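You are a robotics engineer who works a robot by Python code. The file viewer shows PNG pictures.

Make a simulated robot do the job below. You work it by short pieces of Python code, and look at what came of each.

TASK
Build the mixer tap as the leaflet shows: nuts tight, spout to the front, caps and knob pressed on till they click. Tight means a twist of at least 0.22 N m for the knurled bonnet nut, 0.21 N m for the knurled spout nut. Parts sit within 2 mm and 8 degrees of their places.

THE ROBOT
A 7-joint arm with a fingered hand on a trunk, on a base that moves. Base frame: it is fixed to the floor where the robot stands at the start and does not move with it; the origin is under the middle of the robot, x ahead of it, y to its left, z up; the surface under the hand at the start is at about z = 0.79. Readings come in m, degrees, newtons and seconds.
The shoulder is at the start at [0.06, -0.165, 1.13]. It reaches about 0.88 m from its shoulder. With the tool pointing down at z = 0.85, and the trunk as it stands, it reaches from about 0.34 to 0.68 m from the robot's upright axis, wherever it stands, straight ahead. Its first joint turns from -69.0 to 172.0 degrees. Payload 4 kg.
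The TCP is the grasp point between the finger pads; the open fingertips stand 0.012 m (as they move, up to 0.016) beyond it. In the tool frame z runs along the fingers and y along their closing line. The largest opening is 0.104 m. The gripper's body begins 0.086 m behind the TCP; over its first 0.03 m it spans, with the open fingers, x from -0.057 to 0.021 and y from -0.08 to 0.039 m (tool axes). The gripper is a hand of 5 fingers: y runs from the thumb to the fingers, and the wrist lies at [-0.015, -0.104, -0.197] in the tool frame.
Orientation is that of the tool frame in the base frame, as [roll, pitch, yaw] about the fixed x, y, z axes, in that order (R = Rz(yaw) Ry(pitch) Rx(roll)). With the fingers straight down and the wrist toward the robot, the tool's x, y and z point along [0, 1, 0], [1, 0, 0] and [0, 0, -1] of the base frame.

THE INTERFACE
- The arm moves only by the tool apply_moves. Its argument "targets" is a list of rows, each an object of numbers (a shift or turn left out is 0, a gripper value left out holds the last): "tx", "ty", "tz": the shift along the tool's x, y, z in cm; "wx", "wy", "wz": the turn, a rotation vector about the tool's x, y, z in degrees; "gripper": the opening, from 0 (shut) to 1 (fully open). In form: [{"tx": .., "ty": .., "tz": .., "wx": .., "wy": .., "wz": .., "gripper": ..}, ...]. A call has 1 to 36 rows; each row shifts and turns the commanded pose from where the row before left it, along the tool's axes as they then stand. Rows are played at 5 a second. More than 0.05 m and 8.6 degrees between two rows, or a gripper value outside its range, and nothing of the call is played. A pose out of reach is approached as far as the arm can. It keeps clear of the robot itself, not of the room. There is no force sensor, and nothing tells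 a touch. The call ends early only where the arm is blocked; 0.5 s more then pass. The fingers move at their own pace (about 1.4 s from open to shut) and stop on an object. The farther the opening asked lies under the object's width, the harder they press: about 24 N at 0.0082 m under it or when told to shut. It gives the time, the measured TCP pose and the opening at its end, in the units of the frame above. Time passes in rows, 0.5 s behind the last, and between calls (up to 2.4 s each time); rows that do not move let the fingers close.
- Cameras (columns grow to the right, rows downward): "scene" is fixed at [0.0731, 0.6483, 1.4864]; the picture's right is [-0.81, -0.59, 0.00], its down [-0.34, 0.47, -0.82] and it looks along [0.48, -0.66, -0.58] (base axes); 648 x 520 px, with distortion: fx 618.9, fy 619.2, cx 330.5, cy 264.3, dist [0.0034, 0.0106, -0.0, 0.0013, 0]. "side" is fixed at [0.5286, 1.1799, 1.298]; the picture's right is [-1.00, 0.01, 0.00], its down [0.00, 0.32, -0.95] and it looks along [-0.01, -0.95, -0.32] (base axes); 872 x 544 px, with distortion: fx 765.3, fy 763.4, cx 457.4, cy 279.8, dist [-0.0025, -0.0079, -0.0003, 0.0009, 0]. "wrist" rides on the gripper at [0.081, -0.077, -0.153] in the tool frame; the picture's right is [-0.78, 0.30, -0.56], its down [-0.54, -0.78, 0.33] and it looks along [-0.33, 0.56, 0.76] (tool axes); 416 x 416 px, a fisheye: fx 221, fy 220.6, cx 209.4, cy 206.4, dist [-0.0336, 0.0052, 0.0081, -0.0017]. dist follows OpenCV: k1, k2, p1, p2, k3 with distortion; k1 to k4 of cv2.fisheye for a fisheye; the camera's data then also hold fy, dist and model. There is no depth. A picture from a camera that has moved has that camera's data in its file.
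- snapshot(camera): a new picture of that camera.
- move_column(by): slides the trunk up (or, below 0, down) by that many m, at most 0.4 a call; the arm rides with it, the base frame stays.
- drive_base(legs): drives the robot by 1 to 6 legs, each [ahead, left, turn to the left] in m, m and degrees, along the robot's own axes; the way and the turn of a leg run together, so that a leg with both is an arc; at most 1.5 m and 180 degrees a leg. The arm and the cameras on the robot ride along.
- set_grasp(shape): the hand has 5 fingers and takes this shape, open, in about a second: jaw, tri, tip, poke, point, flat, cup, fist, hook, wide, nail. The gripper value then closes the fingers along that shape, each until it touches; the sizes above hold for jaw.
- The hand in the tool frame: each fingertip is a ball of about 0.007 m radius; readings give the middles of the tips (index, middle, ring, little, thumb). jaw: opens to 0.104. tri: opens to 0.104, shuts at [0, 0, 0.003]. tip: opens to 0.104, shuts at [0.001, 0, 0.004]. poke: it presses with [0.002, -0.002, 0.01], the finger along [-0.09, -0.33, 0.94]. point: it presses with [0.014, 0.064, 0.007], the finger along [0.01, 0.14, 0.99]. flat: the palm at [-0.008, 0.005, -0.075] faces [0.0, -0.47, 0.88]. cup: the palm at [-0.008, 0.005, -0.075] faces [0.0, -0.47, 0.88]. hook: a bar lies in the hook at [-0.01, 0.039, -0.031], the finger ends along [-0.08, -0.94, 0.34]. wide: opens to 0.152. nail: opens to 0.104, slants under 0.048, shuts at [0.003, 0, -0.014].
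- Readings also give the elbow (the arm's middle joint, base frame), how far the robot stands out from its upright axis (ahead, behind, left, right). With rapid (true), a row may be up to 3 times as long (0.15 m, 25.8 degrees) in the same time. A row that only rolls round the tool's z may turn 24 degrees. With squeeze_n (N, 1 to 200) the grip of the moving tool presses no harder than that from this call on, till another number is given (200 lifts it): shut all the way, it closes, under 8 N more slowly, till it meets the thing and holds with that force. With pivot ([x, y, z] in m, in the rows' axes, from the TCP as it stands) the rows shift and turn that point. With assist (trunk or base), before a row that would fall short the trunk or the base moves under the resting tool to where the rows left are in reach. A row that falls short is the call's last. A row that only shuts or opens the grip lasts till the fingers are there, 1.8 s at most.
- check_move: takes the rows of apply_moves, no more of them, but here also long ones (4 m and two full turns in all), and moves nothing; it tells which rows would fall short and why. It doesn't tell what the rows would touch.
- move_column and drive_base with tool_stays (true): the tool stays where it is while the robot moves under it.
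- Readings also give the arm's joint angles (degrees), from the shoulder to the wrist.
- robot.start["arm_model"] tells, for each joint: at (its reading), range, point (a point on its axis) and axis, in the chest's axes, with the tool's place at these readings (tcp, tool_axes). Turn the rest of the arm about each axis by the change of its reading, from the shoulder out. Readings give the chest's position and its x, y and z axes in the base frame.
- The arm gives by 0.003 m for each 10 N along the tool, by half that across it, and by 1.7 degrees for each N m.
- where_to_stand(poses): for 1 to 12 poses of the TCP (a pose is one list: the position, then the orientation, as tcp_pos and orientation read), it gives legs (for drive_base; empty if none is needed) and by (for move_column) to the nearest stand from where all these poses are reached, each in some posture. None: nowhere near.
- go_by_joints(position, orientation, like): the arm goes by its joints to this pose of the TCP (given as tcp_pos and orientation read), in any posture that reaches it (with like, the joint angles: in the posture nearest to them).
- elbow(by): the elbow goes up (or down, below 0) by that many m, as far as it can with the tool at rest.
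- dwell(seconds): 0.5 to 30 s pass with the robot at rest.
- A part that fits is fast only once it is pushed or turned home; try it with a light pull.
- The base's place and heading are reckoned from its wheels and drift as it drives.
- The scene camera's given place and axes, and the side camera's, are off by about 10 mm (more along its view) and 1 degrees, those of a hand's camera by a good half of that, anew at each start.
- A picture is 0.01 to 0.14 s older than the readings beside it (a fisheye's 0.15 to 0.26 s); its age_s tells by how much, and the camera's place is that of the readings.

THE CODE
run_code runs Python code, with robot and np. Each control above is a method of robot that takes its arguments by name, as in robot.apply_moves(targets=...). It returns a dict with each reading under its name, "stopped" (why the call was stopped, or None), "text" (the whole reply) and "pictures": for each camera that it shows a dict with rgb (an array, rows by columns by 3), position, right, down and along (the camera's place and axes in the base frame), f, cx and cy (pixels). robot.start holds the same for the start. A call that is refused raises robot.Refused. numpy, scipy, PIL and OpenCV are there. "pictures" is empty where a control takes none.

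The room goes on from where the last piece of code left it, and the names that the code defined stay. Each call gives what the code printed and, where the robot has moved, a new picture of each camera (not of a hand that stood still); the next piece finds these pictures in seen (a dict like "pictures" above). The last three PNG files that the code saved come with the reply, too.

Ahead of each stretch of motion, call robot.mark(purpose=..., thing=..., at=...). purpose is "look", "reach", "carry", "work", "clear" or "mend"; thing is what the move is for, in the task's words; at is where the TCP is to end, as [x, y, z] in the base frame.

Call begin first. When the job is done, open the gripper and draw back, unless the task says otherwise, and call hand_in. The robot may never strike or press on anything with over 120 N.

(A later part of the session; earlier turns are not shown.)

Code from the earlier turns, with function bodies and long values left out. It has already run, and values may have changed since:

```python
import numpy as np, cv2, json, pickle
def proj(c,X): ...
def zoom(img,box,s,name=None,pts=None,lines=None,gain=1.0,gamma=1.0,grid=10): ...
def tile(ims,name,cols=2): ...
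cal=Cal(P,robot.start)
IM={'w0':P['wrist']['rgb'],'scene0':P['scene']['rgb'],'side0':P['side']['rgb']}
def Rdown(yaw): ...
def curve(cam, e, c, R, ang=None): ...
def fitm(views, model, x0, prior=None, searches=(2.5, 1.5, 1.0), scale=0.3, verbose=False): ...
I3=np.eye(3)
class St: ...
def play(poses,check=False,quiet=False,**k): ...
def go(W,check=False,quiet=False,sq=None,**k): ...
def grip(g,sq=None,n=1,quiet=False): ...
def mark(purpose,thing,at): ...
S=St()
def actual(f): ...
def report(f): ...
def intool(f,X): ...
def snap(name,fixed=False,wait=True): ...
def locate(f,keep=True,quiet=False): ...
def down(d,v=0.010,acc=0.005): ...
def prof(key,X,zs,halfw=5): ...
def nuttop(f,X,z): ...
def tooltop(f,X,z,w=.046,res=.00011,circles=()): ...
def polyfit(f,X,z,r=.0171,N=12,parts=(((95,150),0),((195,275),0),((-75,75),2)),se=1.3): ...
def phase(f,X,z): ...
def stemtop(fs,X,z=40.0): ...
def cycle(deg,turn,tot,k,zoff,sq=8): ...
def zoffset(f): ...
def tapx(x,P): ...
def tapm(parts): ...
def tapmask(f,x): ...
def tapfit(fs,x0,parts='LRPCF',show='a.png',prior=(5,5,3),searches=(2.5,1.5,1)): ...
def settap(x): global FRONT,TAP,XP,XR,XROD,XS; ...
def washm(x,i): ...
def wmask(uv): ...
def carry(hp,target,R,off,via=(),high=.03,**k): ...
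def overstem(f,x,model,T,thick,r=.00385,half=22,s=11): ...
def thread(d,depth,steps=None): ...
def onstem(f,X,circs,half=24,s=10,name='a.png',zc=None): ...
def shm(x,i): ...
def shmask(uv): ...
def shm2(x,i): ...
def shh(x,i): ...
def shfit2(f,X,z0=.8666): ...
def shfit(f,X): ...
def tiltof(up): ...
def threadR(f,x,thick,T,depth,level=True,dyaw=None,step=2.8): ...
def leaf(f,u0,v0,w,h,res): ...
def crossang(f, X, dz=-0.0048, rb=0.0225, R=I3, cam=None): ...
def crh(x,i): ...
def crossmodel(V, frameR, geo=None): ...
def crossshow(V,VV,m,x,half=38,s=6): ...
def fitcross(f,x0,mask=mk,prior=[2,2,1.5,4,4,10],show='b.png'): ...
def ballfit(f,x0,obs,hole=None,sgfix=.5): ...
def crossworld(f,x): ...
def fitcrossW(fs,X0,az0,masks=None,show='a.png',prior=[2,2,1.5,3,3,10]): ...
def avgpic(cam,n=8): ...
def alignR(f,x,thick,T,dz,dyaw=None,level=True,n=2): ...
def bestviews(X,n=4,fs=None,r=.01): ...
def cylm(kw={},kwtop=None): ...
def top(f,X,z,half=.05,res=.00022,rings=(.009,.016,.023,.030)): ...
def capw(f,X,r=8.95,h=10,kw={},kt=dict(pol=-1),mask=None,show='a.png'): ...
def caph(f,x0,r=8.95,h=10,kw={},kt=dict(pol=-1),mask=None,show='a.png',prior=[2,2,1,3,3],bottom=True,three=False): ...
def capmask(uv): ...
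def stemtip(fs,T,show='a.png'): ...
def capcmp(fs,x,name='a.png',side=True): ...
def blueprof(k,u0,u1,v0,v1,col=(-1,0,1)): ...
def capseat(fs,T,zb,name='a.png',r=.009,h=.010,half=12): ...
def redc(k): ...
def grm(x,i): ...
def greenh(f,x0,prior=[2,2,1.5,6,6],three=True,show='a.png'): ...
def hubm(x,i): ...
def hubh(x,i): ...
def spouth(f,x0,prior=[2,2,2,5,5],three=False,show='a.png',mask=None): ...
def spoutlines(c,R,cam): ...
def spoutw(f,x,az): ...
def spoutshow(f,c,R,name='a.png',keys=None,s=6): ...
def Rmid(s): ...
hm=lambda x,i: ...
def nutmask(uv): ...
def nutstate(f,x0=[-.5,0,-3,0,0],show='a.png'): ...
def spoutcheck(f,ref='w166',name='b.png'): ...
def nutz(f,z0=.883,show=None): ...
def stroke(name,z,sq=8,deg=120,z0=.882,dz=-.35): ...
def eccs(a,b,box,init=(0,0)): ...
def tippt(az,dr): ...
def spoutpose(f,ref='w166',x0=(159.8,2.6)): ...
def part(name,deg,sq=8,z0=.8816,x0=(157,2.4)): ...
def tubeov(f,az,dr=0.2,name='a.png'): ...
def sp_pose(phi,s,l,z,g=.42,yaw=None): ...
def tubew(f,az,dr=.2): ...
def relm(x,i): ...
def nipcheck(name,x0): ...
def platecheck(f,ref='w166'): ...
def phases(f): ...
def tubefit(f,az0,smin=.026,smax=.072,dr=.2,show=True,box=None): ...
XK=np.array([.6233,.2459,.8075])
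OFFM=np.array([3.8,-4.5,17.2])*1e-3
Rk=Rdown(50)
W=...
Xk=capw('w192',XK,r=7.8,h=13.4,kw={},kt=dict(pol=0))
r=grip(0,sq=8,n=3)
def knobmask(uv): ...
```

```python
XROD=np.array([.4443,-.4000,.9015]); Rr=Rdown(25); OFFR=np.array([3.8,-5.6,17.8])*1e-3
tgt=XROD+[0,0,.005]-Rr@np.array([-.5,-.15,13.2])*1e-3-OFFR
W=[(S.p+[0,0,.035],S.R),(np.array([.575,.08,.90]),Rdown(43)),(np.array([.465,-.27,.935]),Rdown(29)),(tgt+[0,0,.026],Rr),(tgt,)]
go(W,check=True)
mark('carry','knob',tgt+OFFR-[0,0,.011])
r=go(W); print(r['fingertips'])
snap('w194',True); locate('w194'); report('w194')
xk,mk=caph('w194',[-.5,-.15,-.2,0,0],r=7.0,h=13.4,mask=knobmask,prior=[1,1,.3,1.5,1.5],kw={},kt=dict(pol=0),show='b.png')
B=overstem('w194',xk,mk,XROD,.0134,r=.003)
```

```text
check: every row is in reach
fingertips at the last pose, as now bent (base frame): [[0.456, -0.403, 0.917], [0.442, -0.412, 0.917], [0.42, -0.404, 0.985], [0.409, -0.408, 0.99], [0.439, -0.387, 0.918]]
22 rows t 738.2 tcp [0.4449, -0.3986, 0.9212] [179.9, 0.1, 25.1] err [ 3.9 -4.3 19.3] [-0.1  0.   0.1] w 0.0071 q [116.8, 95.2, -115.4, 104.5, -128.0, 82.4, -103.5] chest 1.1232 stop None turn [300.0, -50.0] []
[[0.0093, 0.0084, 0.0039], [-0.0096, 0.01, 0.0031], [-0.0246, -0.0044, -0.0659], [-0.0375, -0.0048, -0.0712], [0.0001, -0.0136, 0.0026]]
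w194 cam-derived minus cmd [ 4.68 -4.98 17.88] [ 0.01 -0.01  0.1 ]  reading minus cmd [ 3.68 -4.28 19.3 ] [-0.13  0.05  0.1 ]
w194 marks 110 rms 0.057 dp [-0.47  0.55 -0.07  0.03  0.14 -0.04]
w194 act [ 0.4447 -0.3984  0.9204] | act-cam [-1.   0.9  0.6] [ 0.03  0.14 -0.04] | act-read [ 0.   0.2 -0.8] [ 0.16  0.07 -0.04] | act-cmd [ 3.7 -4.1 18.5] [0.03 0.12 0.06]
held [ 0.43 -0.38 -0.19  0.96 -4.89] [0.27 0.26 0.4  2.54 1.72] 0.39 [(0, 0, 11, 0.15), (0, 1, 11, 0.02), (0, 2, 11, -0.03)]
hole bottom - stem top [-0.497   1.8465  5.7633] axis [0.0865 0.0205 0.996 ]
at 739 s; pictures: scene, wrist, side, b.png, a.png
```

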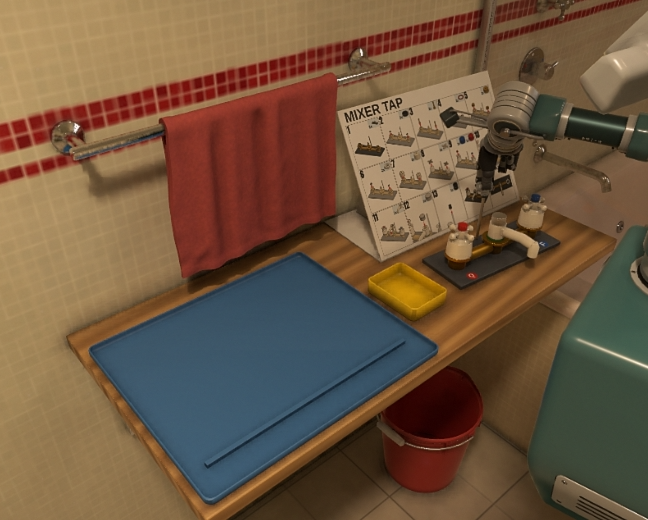

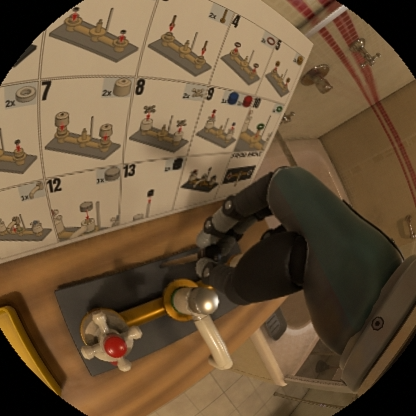

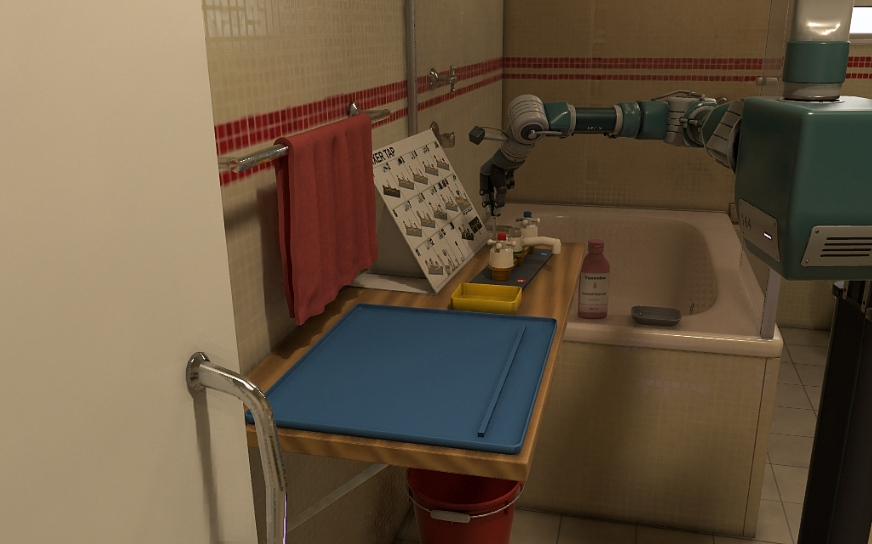

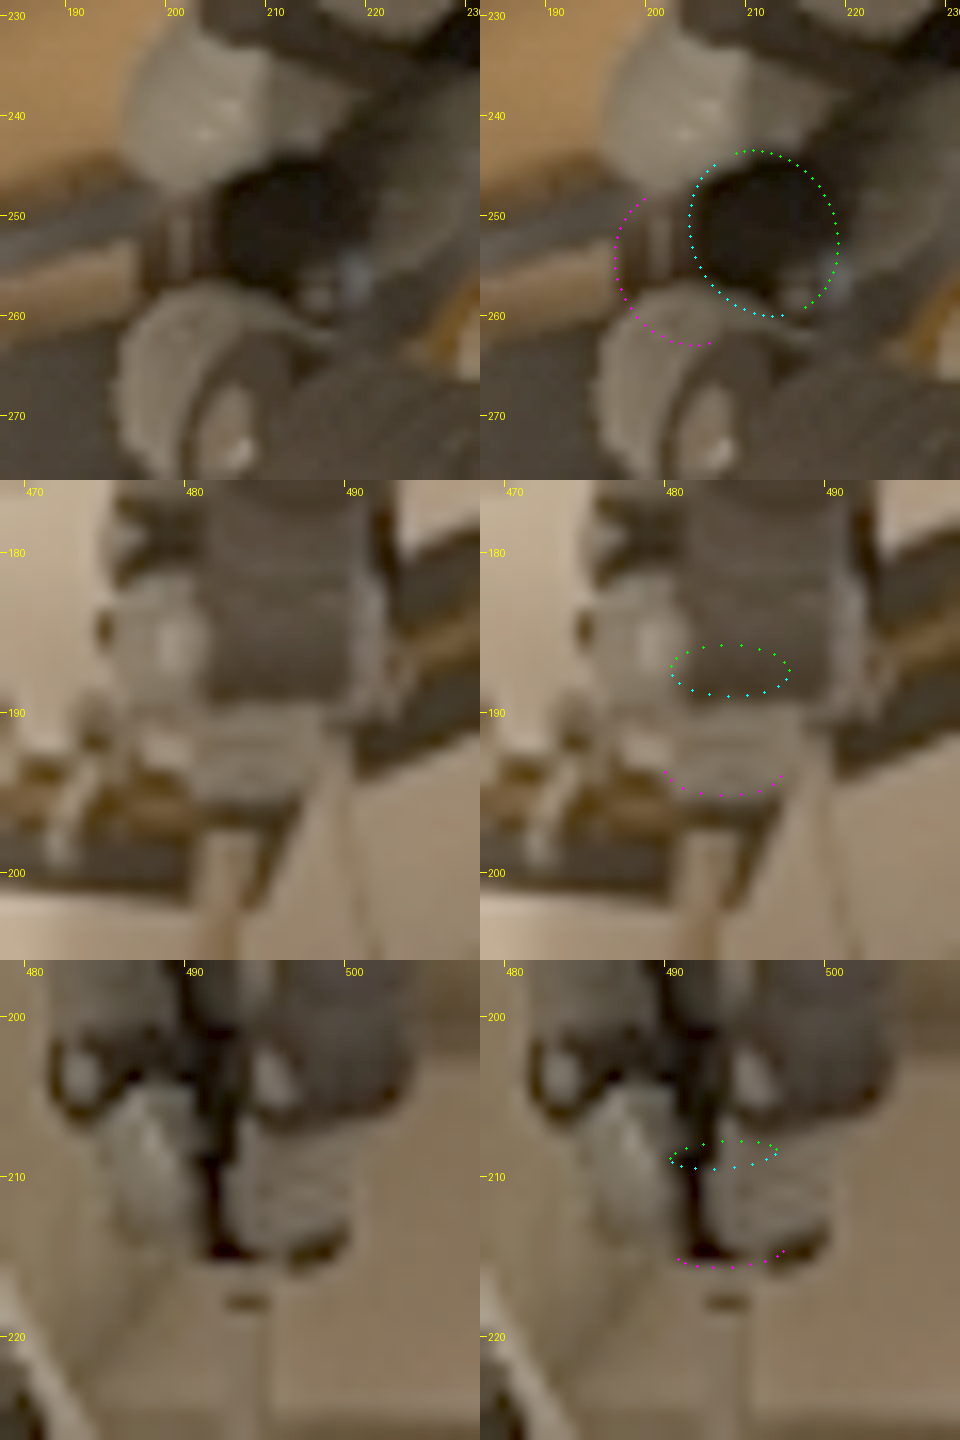

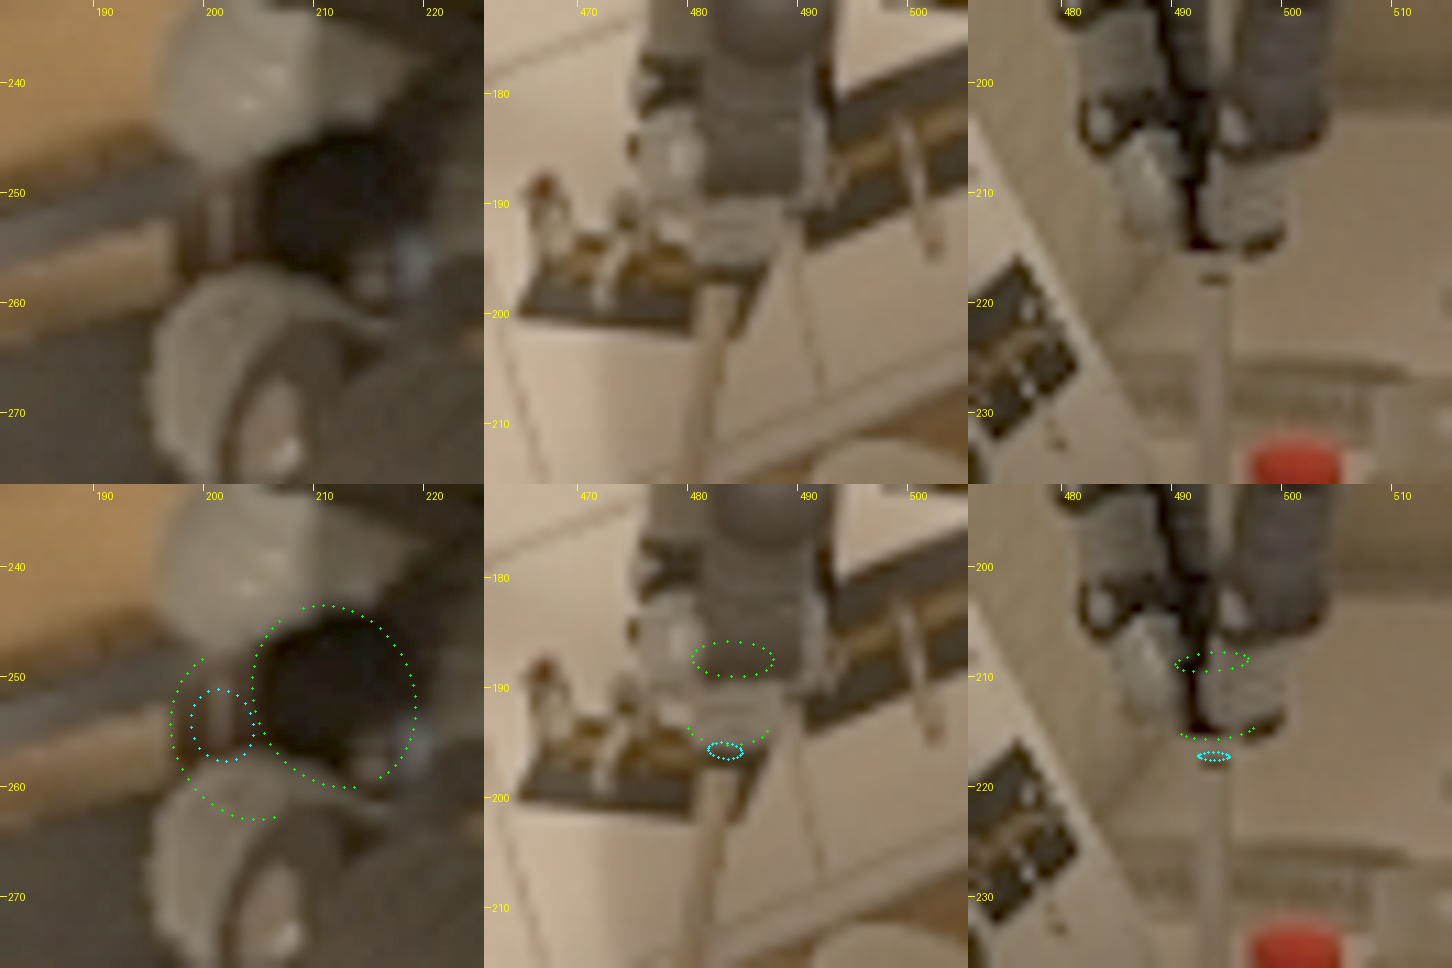

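```python
def rodm(x,i):
    c=np.array(x[:3])*1e-3; r=x[3]*1e-3
    return c,I3,[dict(r=r,z=(-.035,-.003),side=s,pol=0) for s in (1,-1)]+[dict(r=r-.0003,z=0,a=(110,250),pol=0)]
fs=['w166','w168','w174','w179','w180','w181','w183','w185','w186','w187','w188']
V=[(IM[f],cal.cam(f),None) for f in fs]
x,inf=fitm(V,rodm,[444.3,-400,901.5,3.0],prior=[2,2,1,.5],searches=(2,1.2,1)); print(x.round(2),inf['sd'].round(2),round(inf['rms'],2),inf['per'])
ims=[]
for im,c,_ in V+[(IM['w194'],cal.cam('w194'),None)]:
    cc,R,E=rodm(x,0); u=np.round(proj(c,cc-[0,0,.01])); ims.append(zoom(im,(u[0]-18,u[1]-18,u[0]+18,u[1]+18),10,gamma=.6,lines=[curve(c,e,cc,R)[0] for e in E]))
tile(ims,'a.png',4); xr=x
x2,inf=fitm([(IM['w194'],cal.cam('w194'),lambda uv:uv[:,0]<195.5)],lambda x,i:rodm([x[0],x[1],xr[2],xr[3]],i),xr[:2],prior=[1,1],searches=(2,1.2,1)); print('w194 only',x2.round(2),inf['per'])
```

```text
[ 444.19 -400.12  901.02    3.11] [0.03 0.05 0.11 0.02] 0.19 [(0, 0, 13, 0.37), (0, 1, 19, 0.05), (0, 2, 8, -0.32), (1, 0, 20, 0.04), (1, 1, 17, 0.15), (1, 2, 8, 0.13), (2, 0, 22, 0.04), (2, 1, 22, -0.02), (2, 2, 9, -0.04), (3, 0, 21, -0.1), (3, 1, 21, 0.03), (3, 2, 10, 0.02), (4, 0, 18, -0.11), (4, 1, 18, -0.1), (4, 2, 8, -0.64), (5, 0, 17, -0.08), (5, 1, 17, 0.06), (5, 2, 9, -0.9), (6, 0, 23, 0.14), (6, 1, 10, 0.3), (6, 2, 12, 0.1), (7, 0, 25, -0.12), (7, 1, 25, -0.13), (7, 2, 11, -0.05), (8, 0, 22, 0.07), (8, 1, 23, 0.09), (8, 2, 9, 0.09), (9, 0, 22, -0.04), (9, 1, 22, -0.02), (9, 2, 9, 0.08), (10, 0, 22, 0.05), (10, 1, 22, -0.03), (10, 2, 10, -0.03)]
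w194 only [ 444.35 -399.41] [(0, 0, 12, 0.11), (0, 1, 13, 0.11)]
at 739 s; pictures: a.png
```

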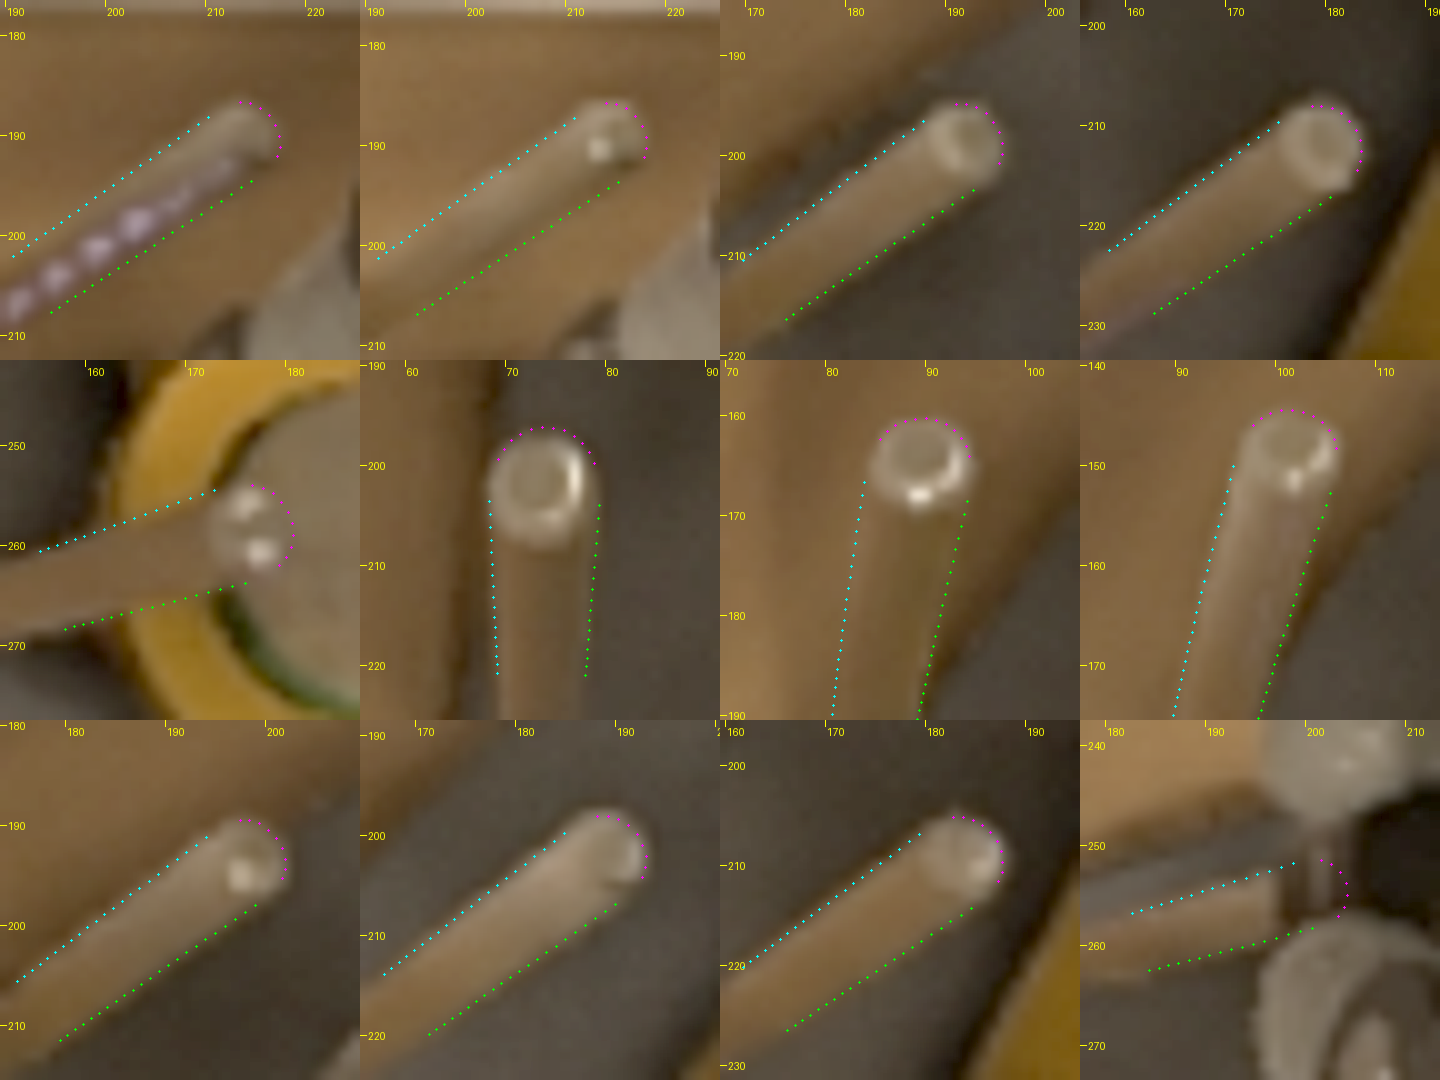

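```python
XROD=np.array([.44419,-.40012,.9011])
r=thread([.2,-1.6],5.8,steps=[2.8,4.8,5.8]); print(r['fingertips'])
snap('w195',True); locate('w195',quiet=True); report('w195')
xk2,mk=caph('w195',[-.5,-.2,-.2,0,0],r=7.0,h=13.4,mask=knobmask,prior=[.5,.5,.2,.5,.5],kw={},kt=dict(pol=0),show=None)
pa,Ra=actual('w195'); print('bottom by the fixed hold',(pa+Ra@np.array([-.6,-.2,13.2])*1e-3-XROD)*1e3)
B=overstem('w195',xk2,mk,XROD,.0134,r=.0031)
```

```text
4 rows t 739.7 tcp [0.445, -0.4006, 0.9154] [179.9, 0.1, 25.1] err [ 3.8 -4.7 19.3] [-0.1  0.   0.1] w 0.007 q [116.2, 95.2, -115.7, 104.1, -128.2, 81.5, -103.2] chest 1.1232 stop None turn [290.0, -50.0] []
[[0.009, 0.0079, 0.003], [-0.0096, 0.01, 0.0031], [-0.0246, -0.0044, -0.0659], [-0.0375, -0.0048, -0.0712], [0.0001, -0.0136, 0.0026]]
w195 cam-derived minus cmd [ 4.88 -4.19 19.2 ] [0.09 0.09 0.14]  reading minus cmd [ 3.78 -4.68 19.3 ] [-0.13  0.05  0.1 ]
w195 act [ 0.445  -0.4002  0.9151] | act-cam [-1.1 -0.1 -0.2] [-0.07  0.05 -0.08] | act-read [-0.   0.4 -0.3] [ 0.15  0.09 -0.04] | act-cmd [ 3.8 -4.3 19. ] [0.02 0.14 0.06]
held [-0.53 -0.34 -0.22 -0.05 -0.1 ] [0.2  0.22 0.26 0.66 0.66] 0.48 [(0, 0, 19, 0.2), (0, 1, 10, 0.21), (0, 2, 9, -0.09)]
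bottom by the fixed hold [ 0.1434 -0.1345  0.8455]
hole bottom - stem top [0.1351 0.0007 0.869 ] axis [0.0036 0.0013 1.    ]
at 740 s; pictures: scene, wrist, side, a.png
```

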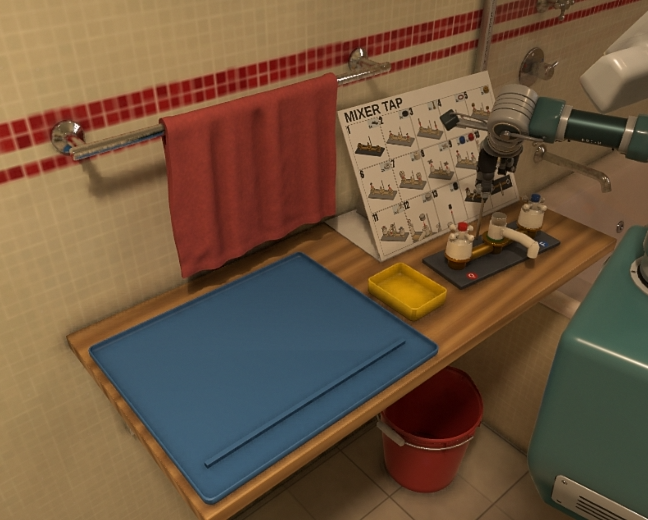

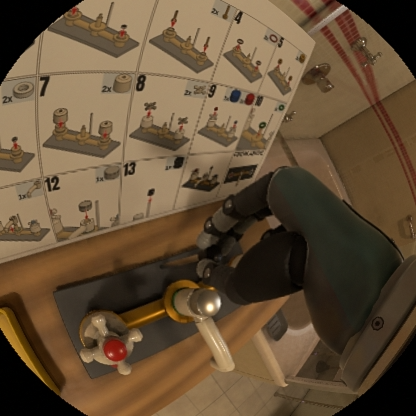

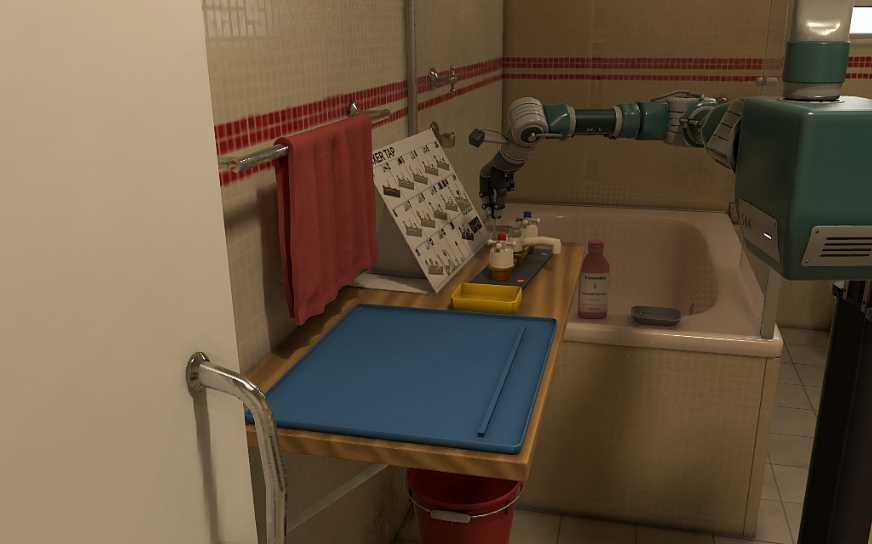

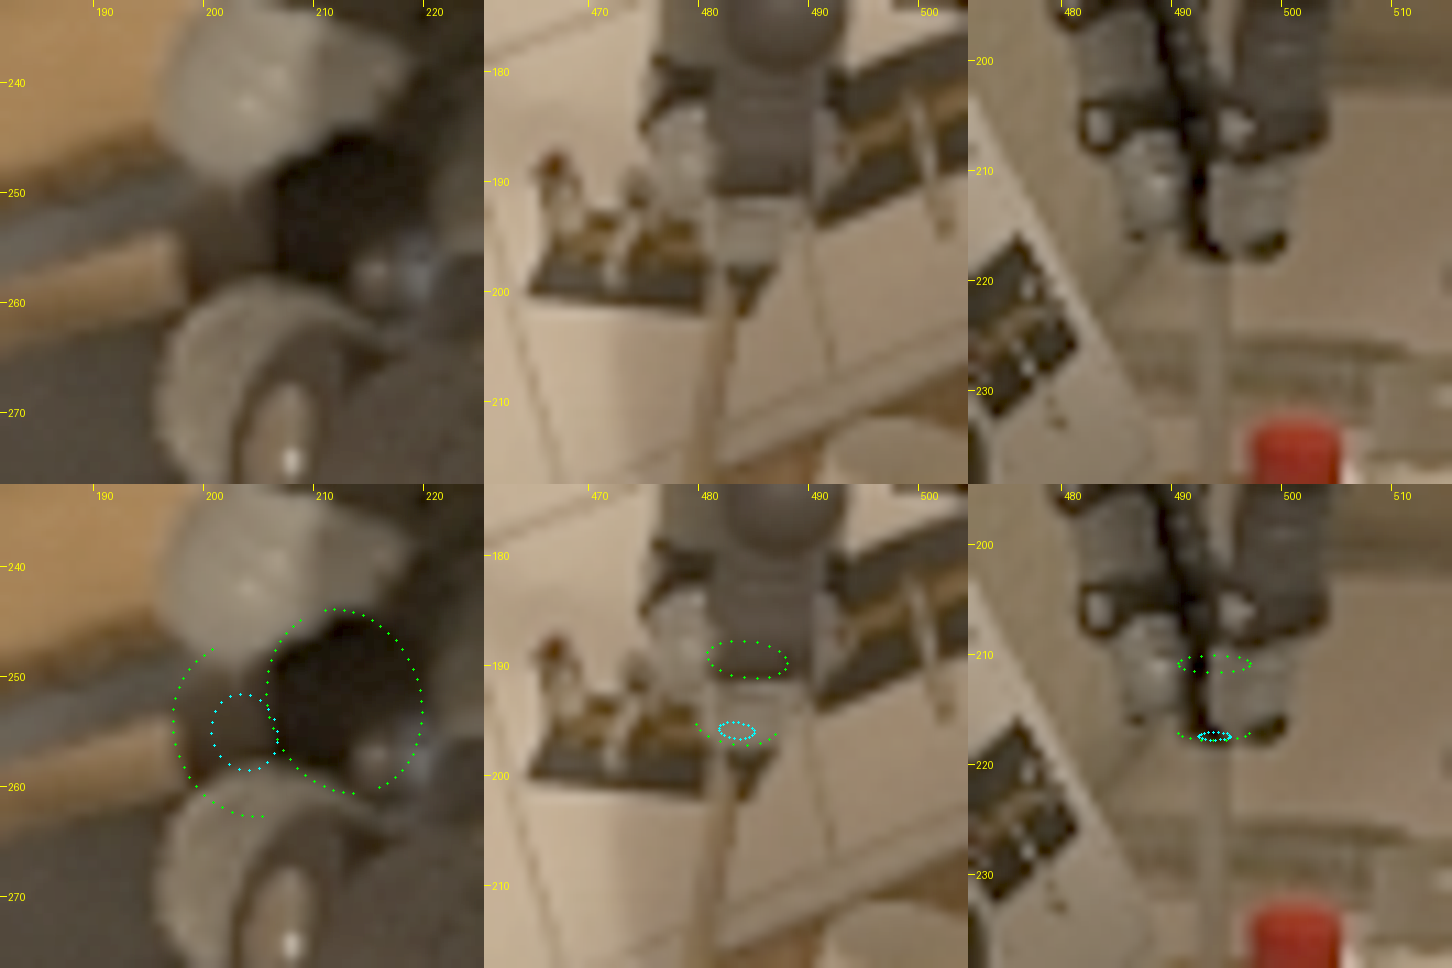

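```python
mark('work','knob',[.445,-.4002,.907])
p=S.p.copy(); r=play([(p+[0,0,-z*1e-3],S.R,0) for z in (1.3,2.8,4.3,5.5)],squeeze_n=12); print(r['fingertips'])
def knobcheck(f):
    snap(f,True); locate(f,quiet=True); report(f)
    x,m=caph(f,[-.5,-.3,-.3,0,0],r=7.0,h=13.4,mask=knobmask,prior=[.5,.5,1.5,.7,.7],kw={},kt=dict(pol=0),show=None)
    B=overstem(f,x,m,XROD,.0134,r=.0031); return x,B
xk3,B=knobcheck('w196')
```

```text
4 rows t 741.3 tcp [0.4455, -0.4009, 0.9095] [179.9, 0.1, 25.1] err [ 4.3 -5.  18.9] [-0.1  0.   0.1] w 0.0076 q [115.6, 95.0, -116.2, 103.8, -128.4, 80.5, -102.7] chest 1.1232 stop None turn [290.0, -50.0] []
[[0.009, 0.0079, 0.003], [-0.008, 0.0091, 0.0031], [-0.0246, -0.0044, -0.0659], [-0.0375, -0.0048, -0.0712], [0.0003, -0.0142, 0.0022]]
w196 cam-derived minus cmd [ 4.44 -5.22 19.13] [0.08 0.1  0.14]  reading minus cmd [ 4.28 -4.98 18.9 ] [-0.13  0.05  0.1 ]
w196 act [ 0.4457 -0.4006  0.9096] | act-cam [ 0.   0.5 -0.1] [-0.03  0.03 -0.08] | act-read [0.2 0.3 0.1] [ 0.18  0.08 -0.04] | act-cmd [ 4.5 -4.7 19. ] [0.05 0.13 0.06]
held [-0.14 -0.25 -0.54  0.03 -0.01] [0.53 0.46 0.98 0.88 0.81] 0.32 [(0, 0, 16, 0.09), (0, 1, 12, 0.04), (0, 2, 8, 0.11)]
hole bottom - stem top [ 1.2106 -0.3391 -4.326 ] axis [ 0.0025 -0.0013  1.    ]
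at 742 s; pictures: scene, wrist, side, a.png
```

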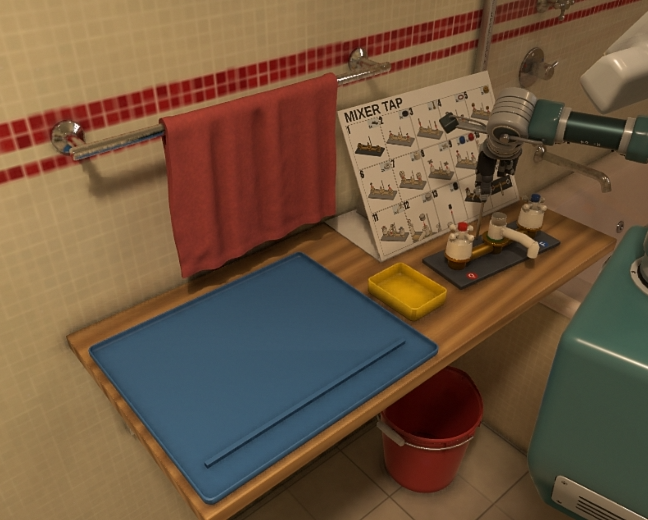

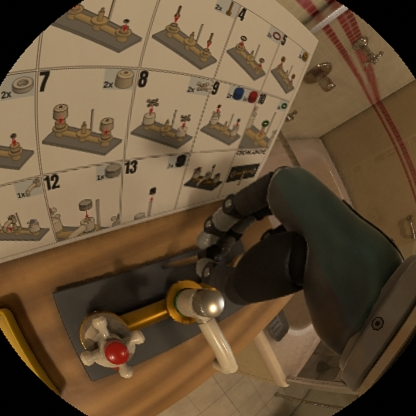

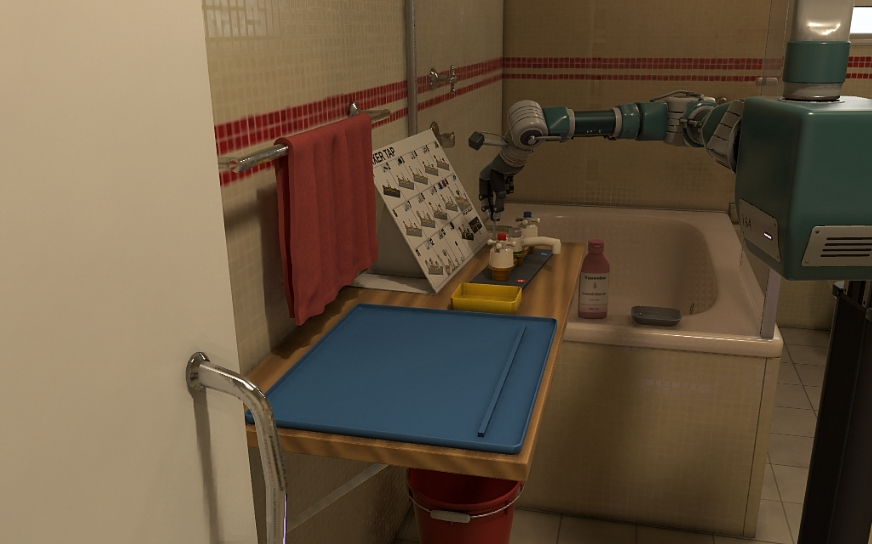

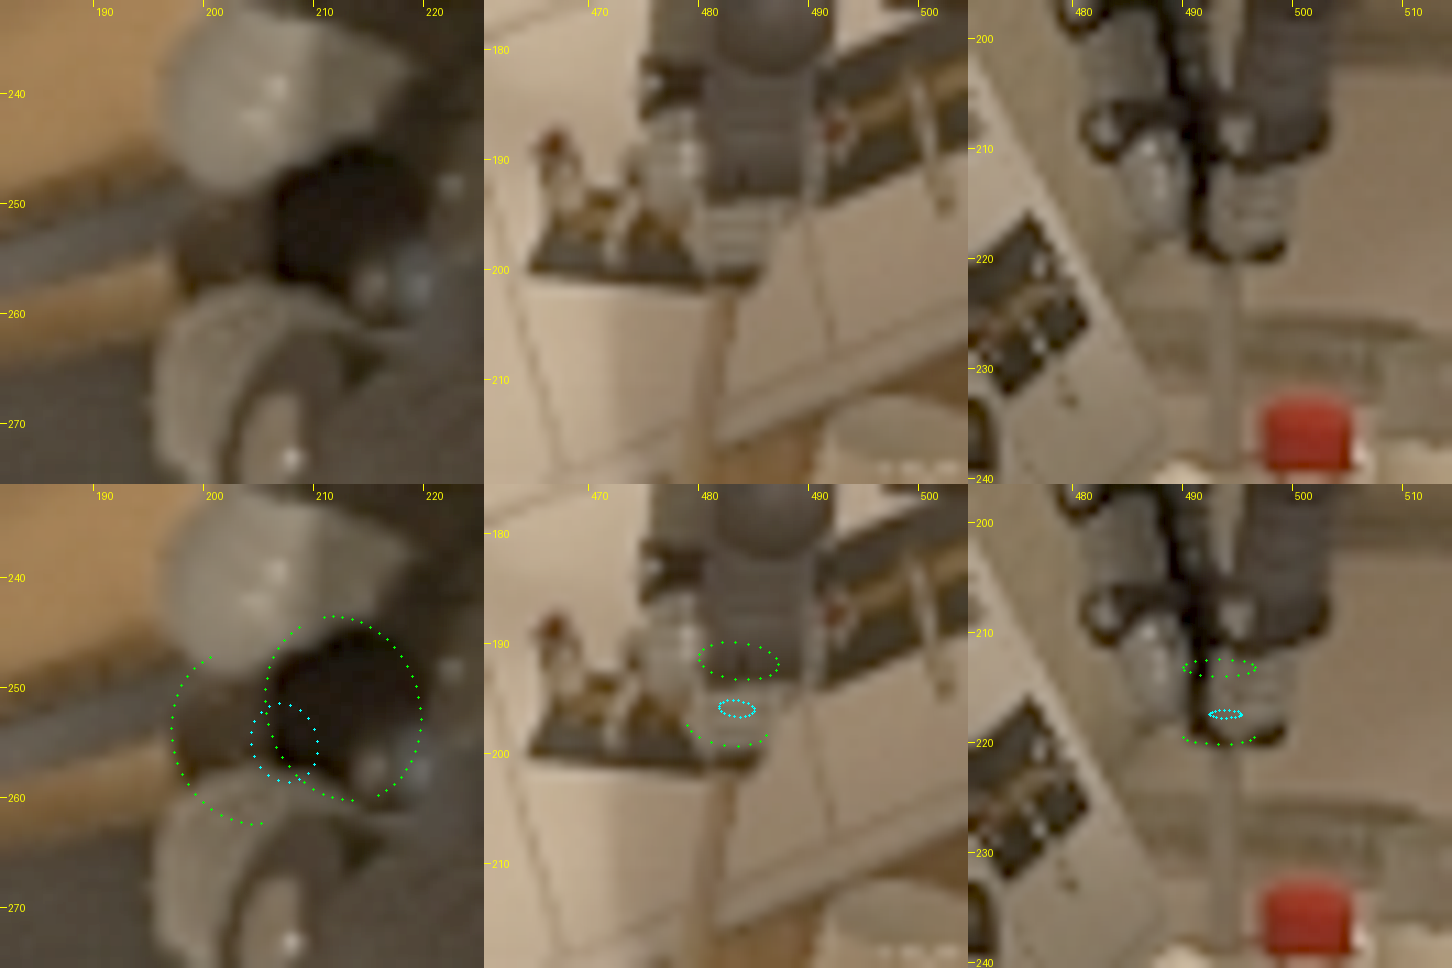

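```python
p=S.p.copy(); r=play([(p+[-.0007*min(1,z/3),.0002*min(1,z/3),-z*1e-3],S.R,0) for z in (1.4,3,4.6,6,7)],squeeze_n=18); print(r['fingertips'])
xk4,B=knobcheck('w197')
```

```text
5 rows t 742.9 tcp [0.444, -0.3998, 0.9061] [179.9, -0.1, 25.1] err [ 3.5 -4.1 22.5] [-0.  -0.1  0.1] w 0.0066 q [115.0, 95.1, -116.4, 103.8, -128.7, 79.8, -102.2] chest 1.1224 stop None turn [290.0, -50.0] []
[[0.0094, 0.006, 0.0047], [-0.0104, 0.0083, 0.003], [-0.0246, -0.0044, -0.0659], [-0.0375, -0.0048, -0.0712], [0.0001, -0.0133, 0.0036]]
w197 cam-derived minus cmd [ 6.09 -4.3  22.82] [-0.05 -0.09  0.22]  reading minus cmd [ 3.48 -4.08 22.5 ] [-0.05 -0.13  0.1 ]
w197 act [ 0.4454 -0.3999  0.9062] | act-cam [-1.2  0.1 -0.2] [ 0.01 -0.03 -0.14] | act-read [ 1.4 -0.1  0.1] [ 0.01  0.01 -0.02] | act-cmd [ 4.9 -4.2 22.6] [-0.04 -0.12  0.08]
held [-0.21  0.35 -1.01  0.18 -4.17] [0.73 0.72 1.39 1.01 1.53] 0.57 [(0, 0, 17, 0.16), (0, 1, 16, -0.04), (0, 2, 11, 0.05)]
hole bottom - stem top [ 0.3077 -0.5829 -7.2442] axis [0.0652 0.0286 0.9975]
at 743 s; pictures: scene, wrist, side, a.png
```

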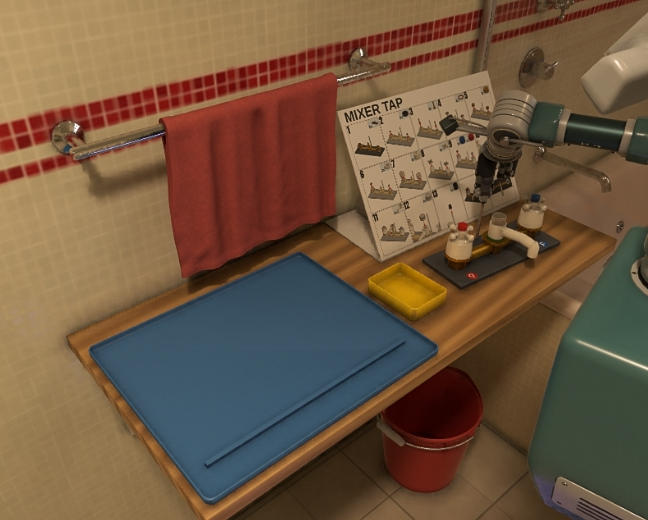

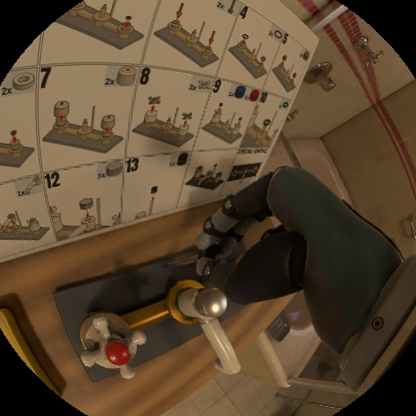

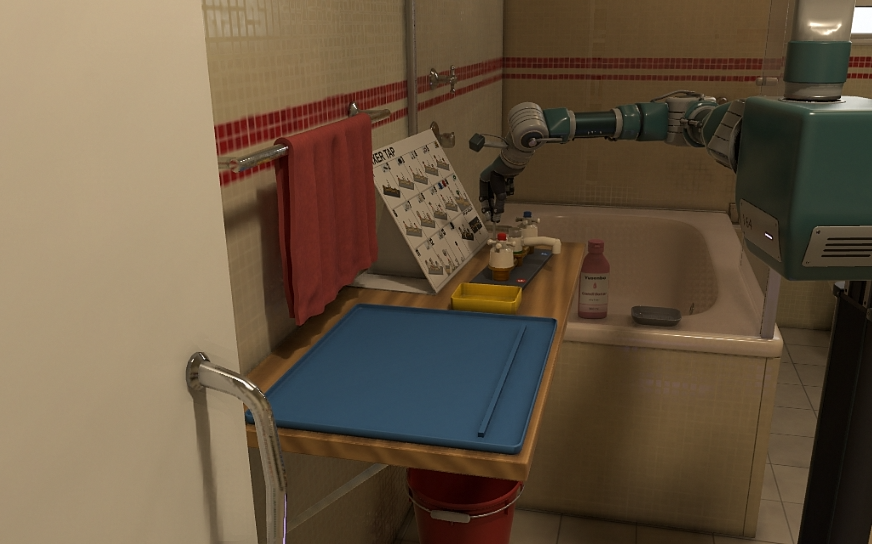

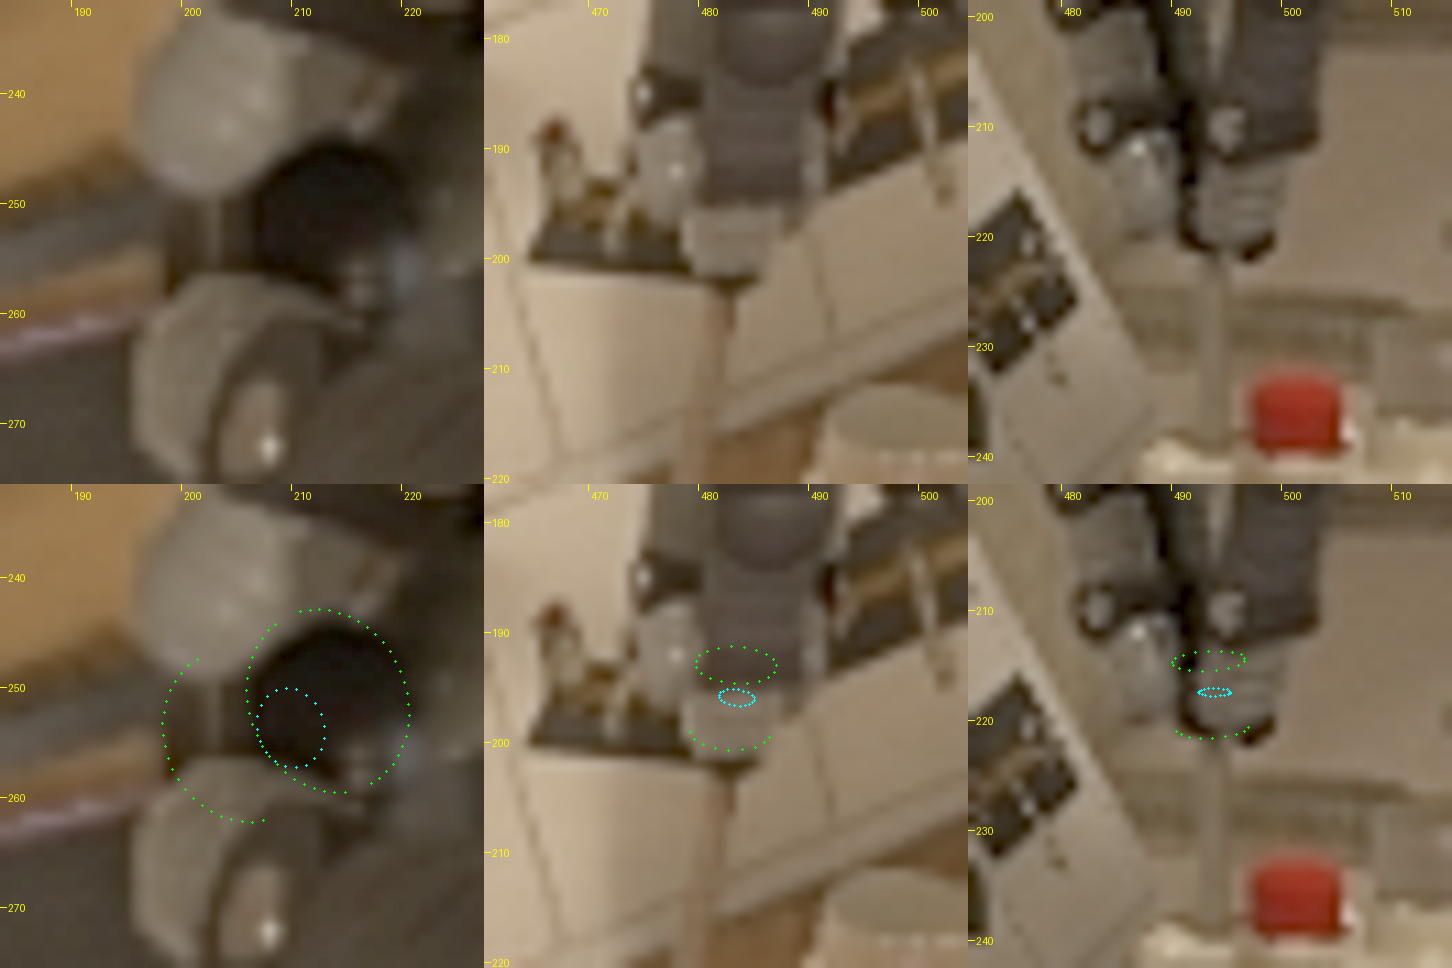

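```python
p=S.p.copy(); r=play([(p+[0,0,-z*1e-3],S.R,0) for z in (1.1,2)],squeeze_n=18); print(r['fingertips'])
xk5,B=knobcheck('w198'); platecheck('w198')
```

```text
2 rows t 744.1 tcp [0.444, -0.3998, 0.9059] [179.8, -0.2, 25.2] err [ 3.5 -4.1 24.3] [-0.1 -0.3  0.2] w 0.0067 q [114.9, 95.1, -116.3, 103.8, -128.8, 79.5, -102.1] chest 1.1223 stop None turn [290.0, -50.0] []
[[0.0094, 0.006, 0.0047], [-0.0096, 0.0079, 0.002], [-0.0246, -0.0044, -0.0659], [-0.0375, -0.0048, -0.0712], [0.0001, -0.0133, 0.0036]]
w198 cam-derived minus cmd [ 6.05 -4.3  24.52] [-0.08 -0.18  0.23]  reading minus cmd [ 3.48 -4.08 24.3 ] [-0.1  -0.27  0.2 ]
w198 act [ 0.4454 -0.3999  0.906 ] | act-cam [-1.2  0.1 -0.1] [ 0.02 -0.03 -0.14] | act-read [ 1.4 -0.1  0.1] [ 0.04  0.06 -0.11] | act-cmd [ 4.9 -4.2 24.4] [-0.06 -0.21  0.09]
held [ 0.02  0.21 -1.61  0.27 -3.49] [1.23 1.21 2.4  1.12 1.46] 0.45 [(0, 0, 17, 0.09), (0, 1, 17, 0.03), (0, 2, 10, 0.08)]
hole bottom - stem top [ 0.593  -0.2846 -6.8861] axis [0.0536 0.0226 0.9983]
w198 [('Q', [-0.02, -0.04], 0.997), ('corner', [0.11, 0.12], 0.996), ('Rend', [0.04, 0.59], 0.822), ('Lshroud', [0.04, -0.04], 0.999)]
at 745 s; pictures: scene, wrist, side, a.png
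```

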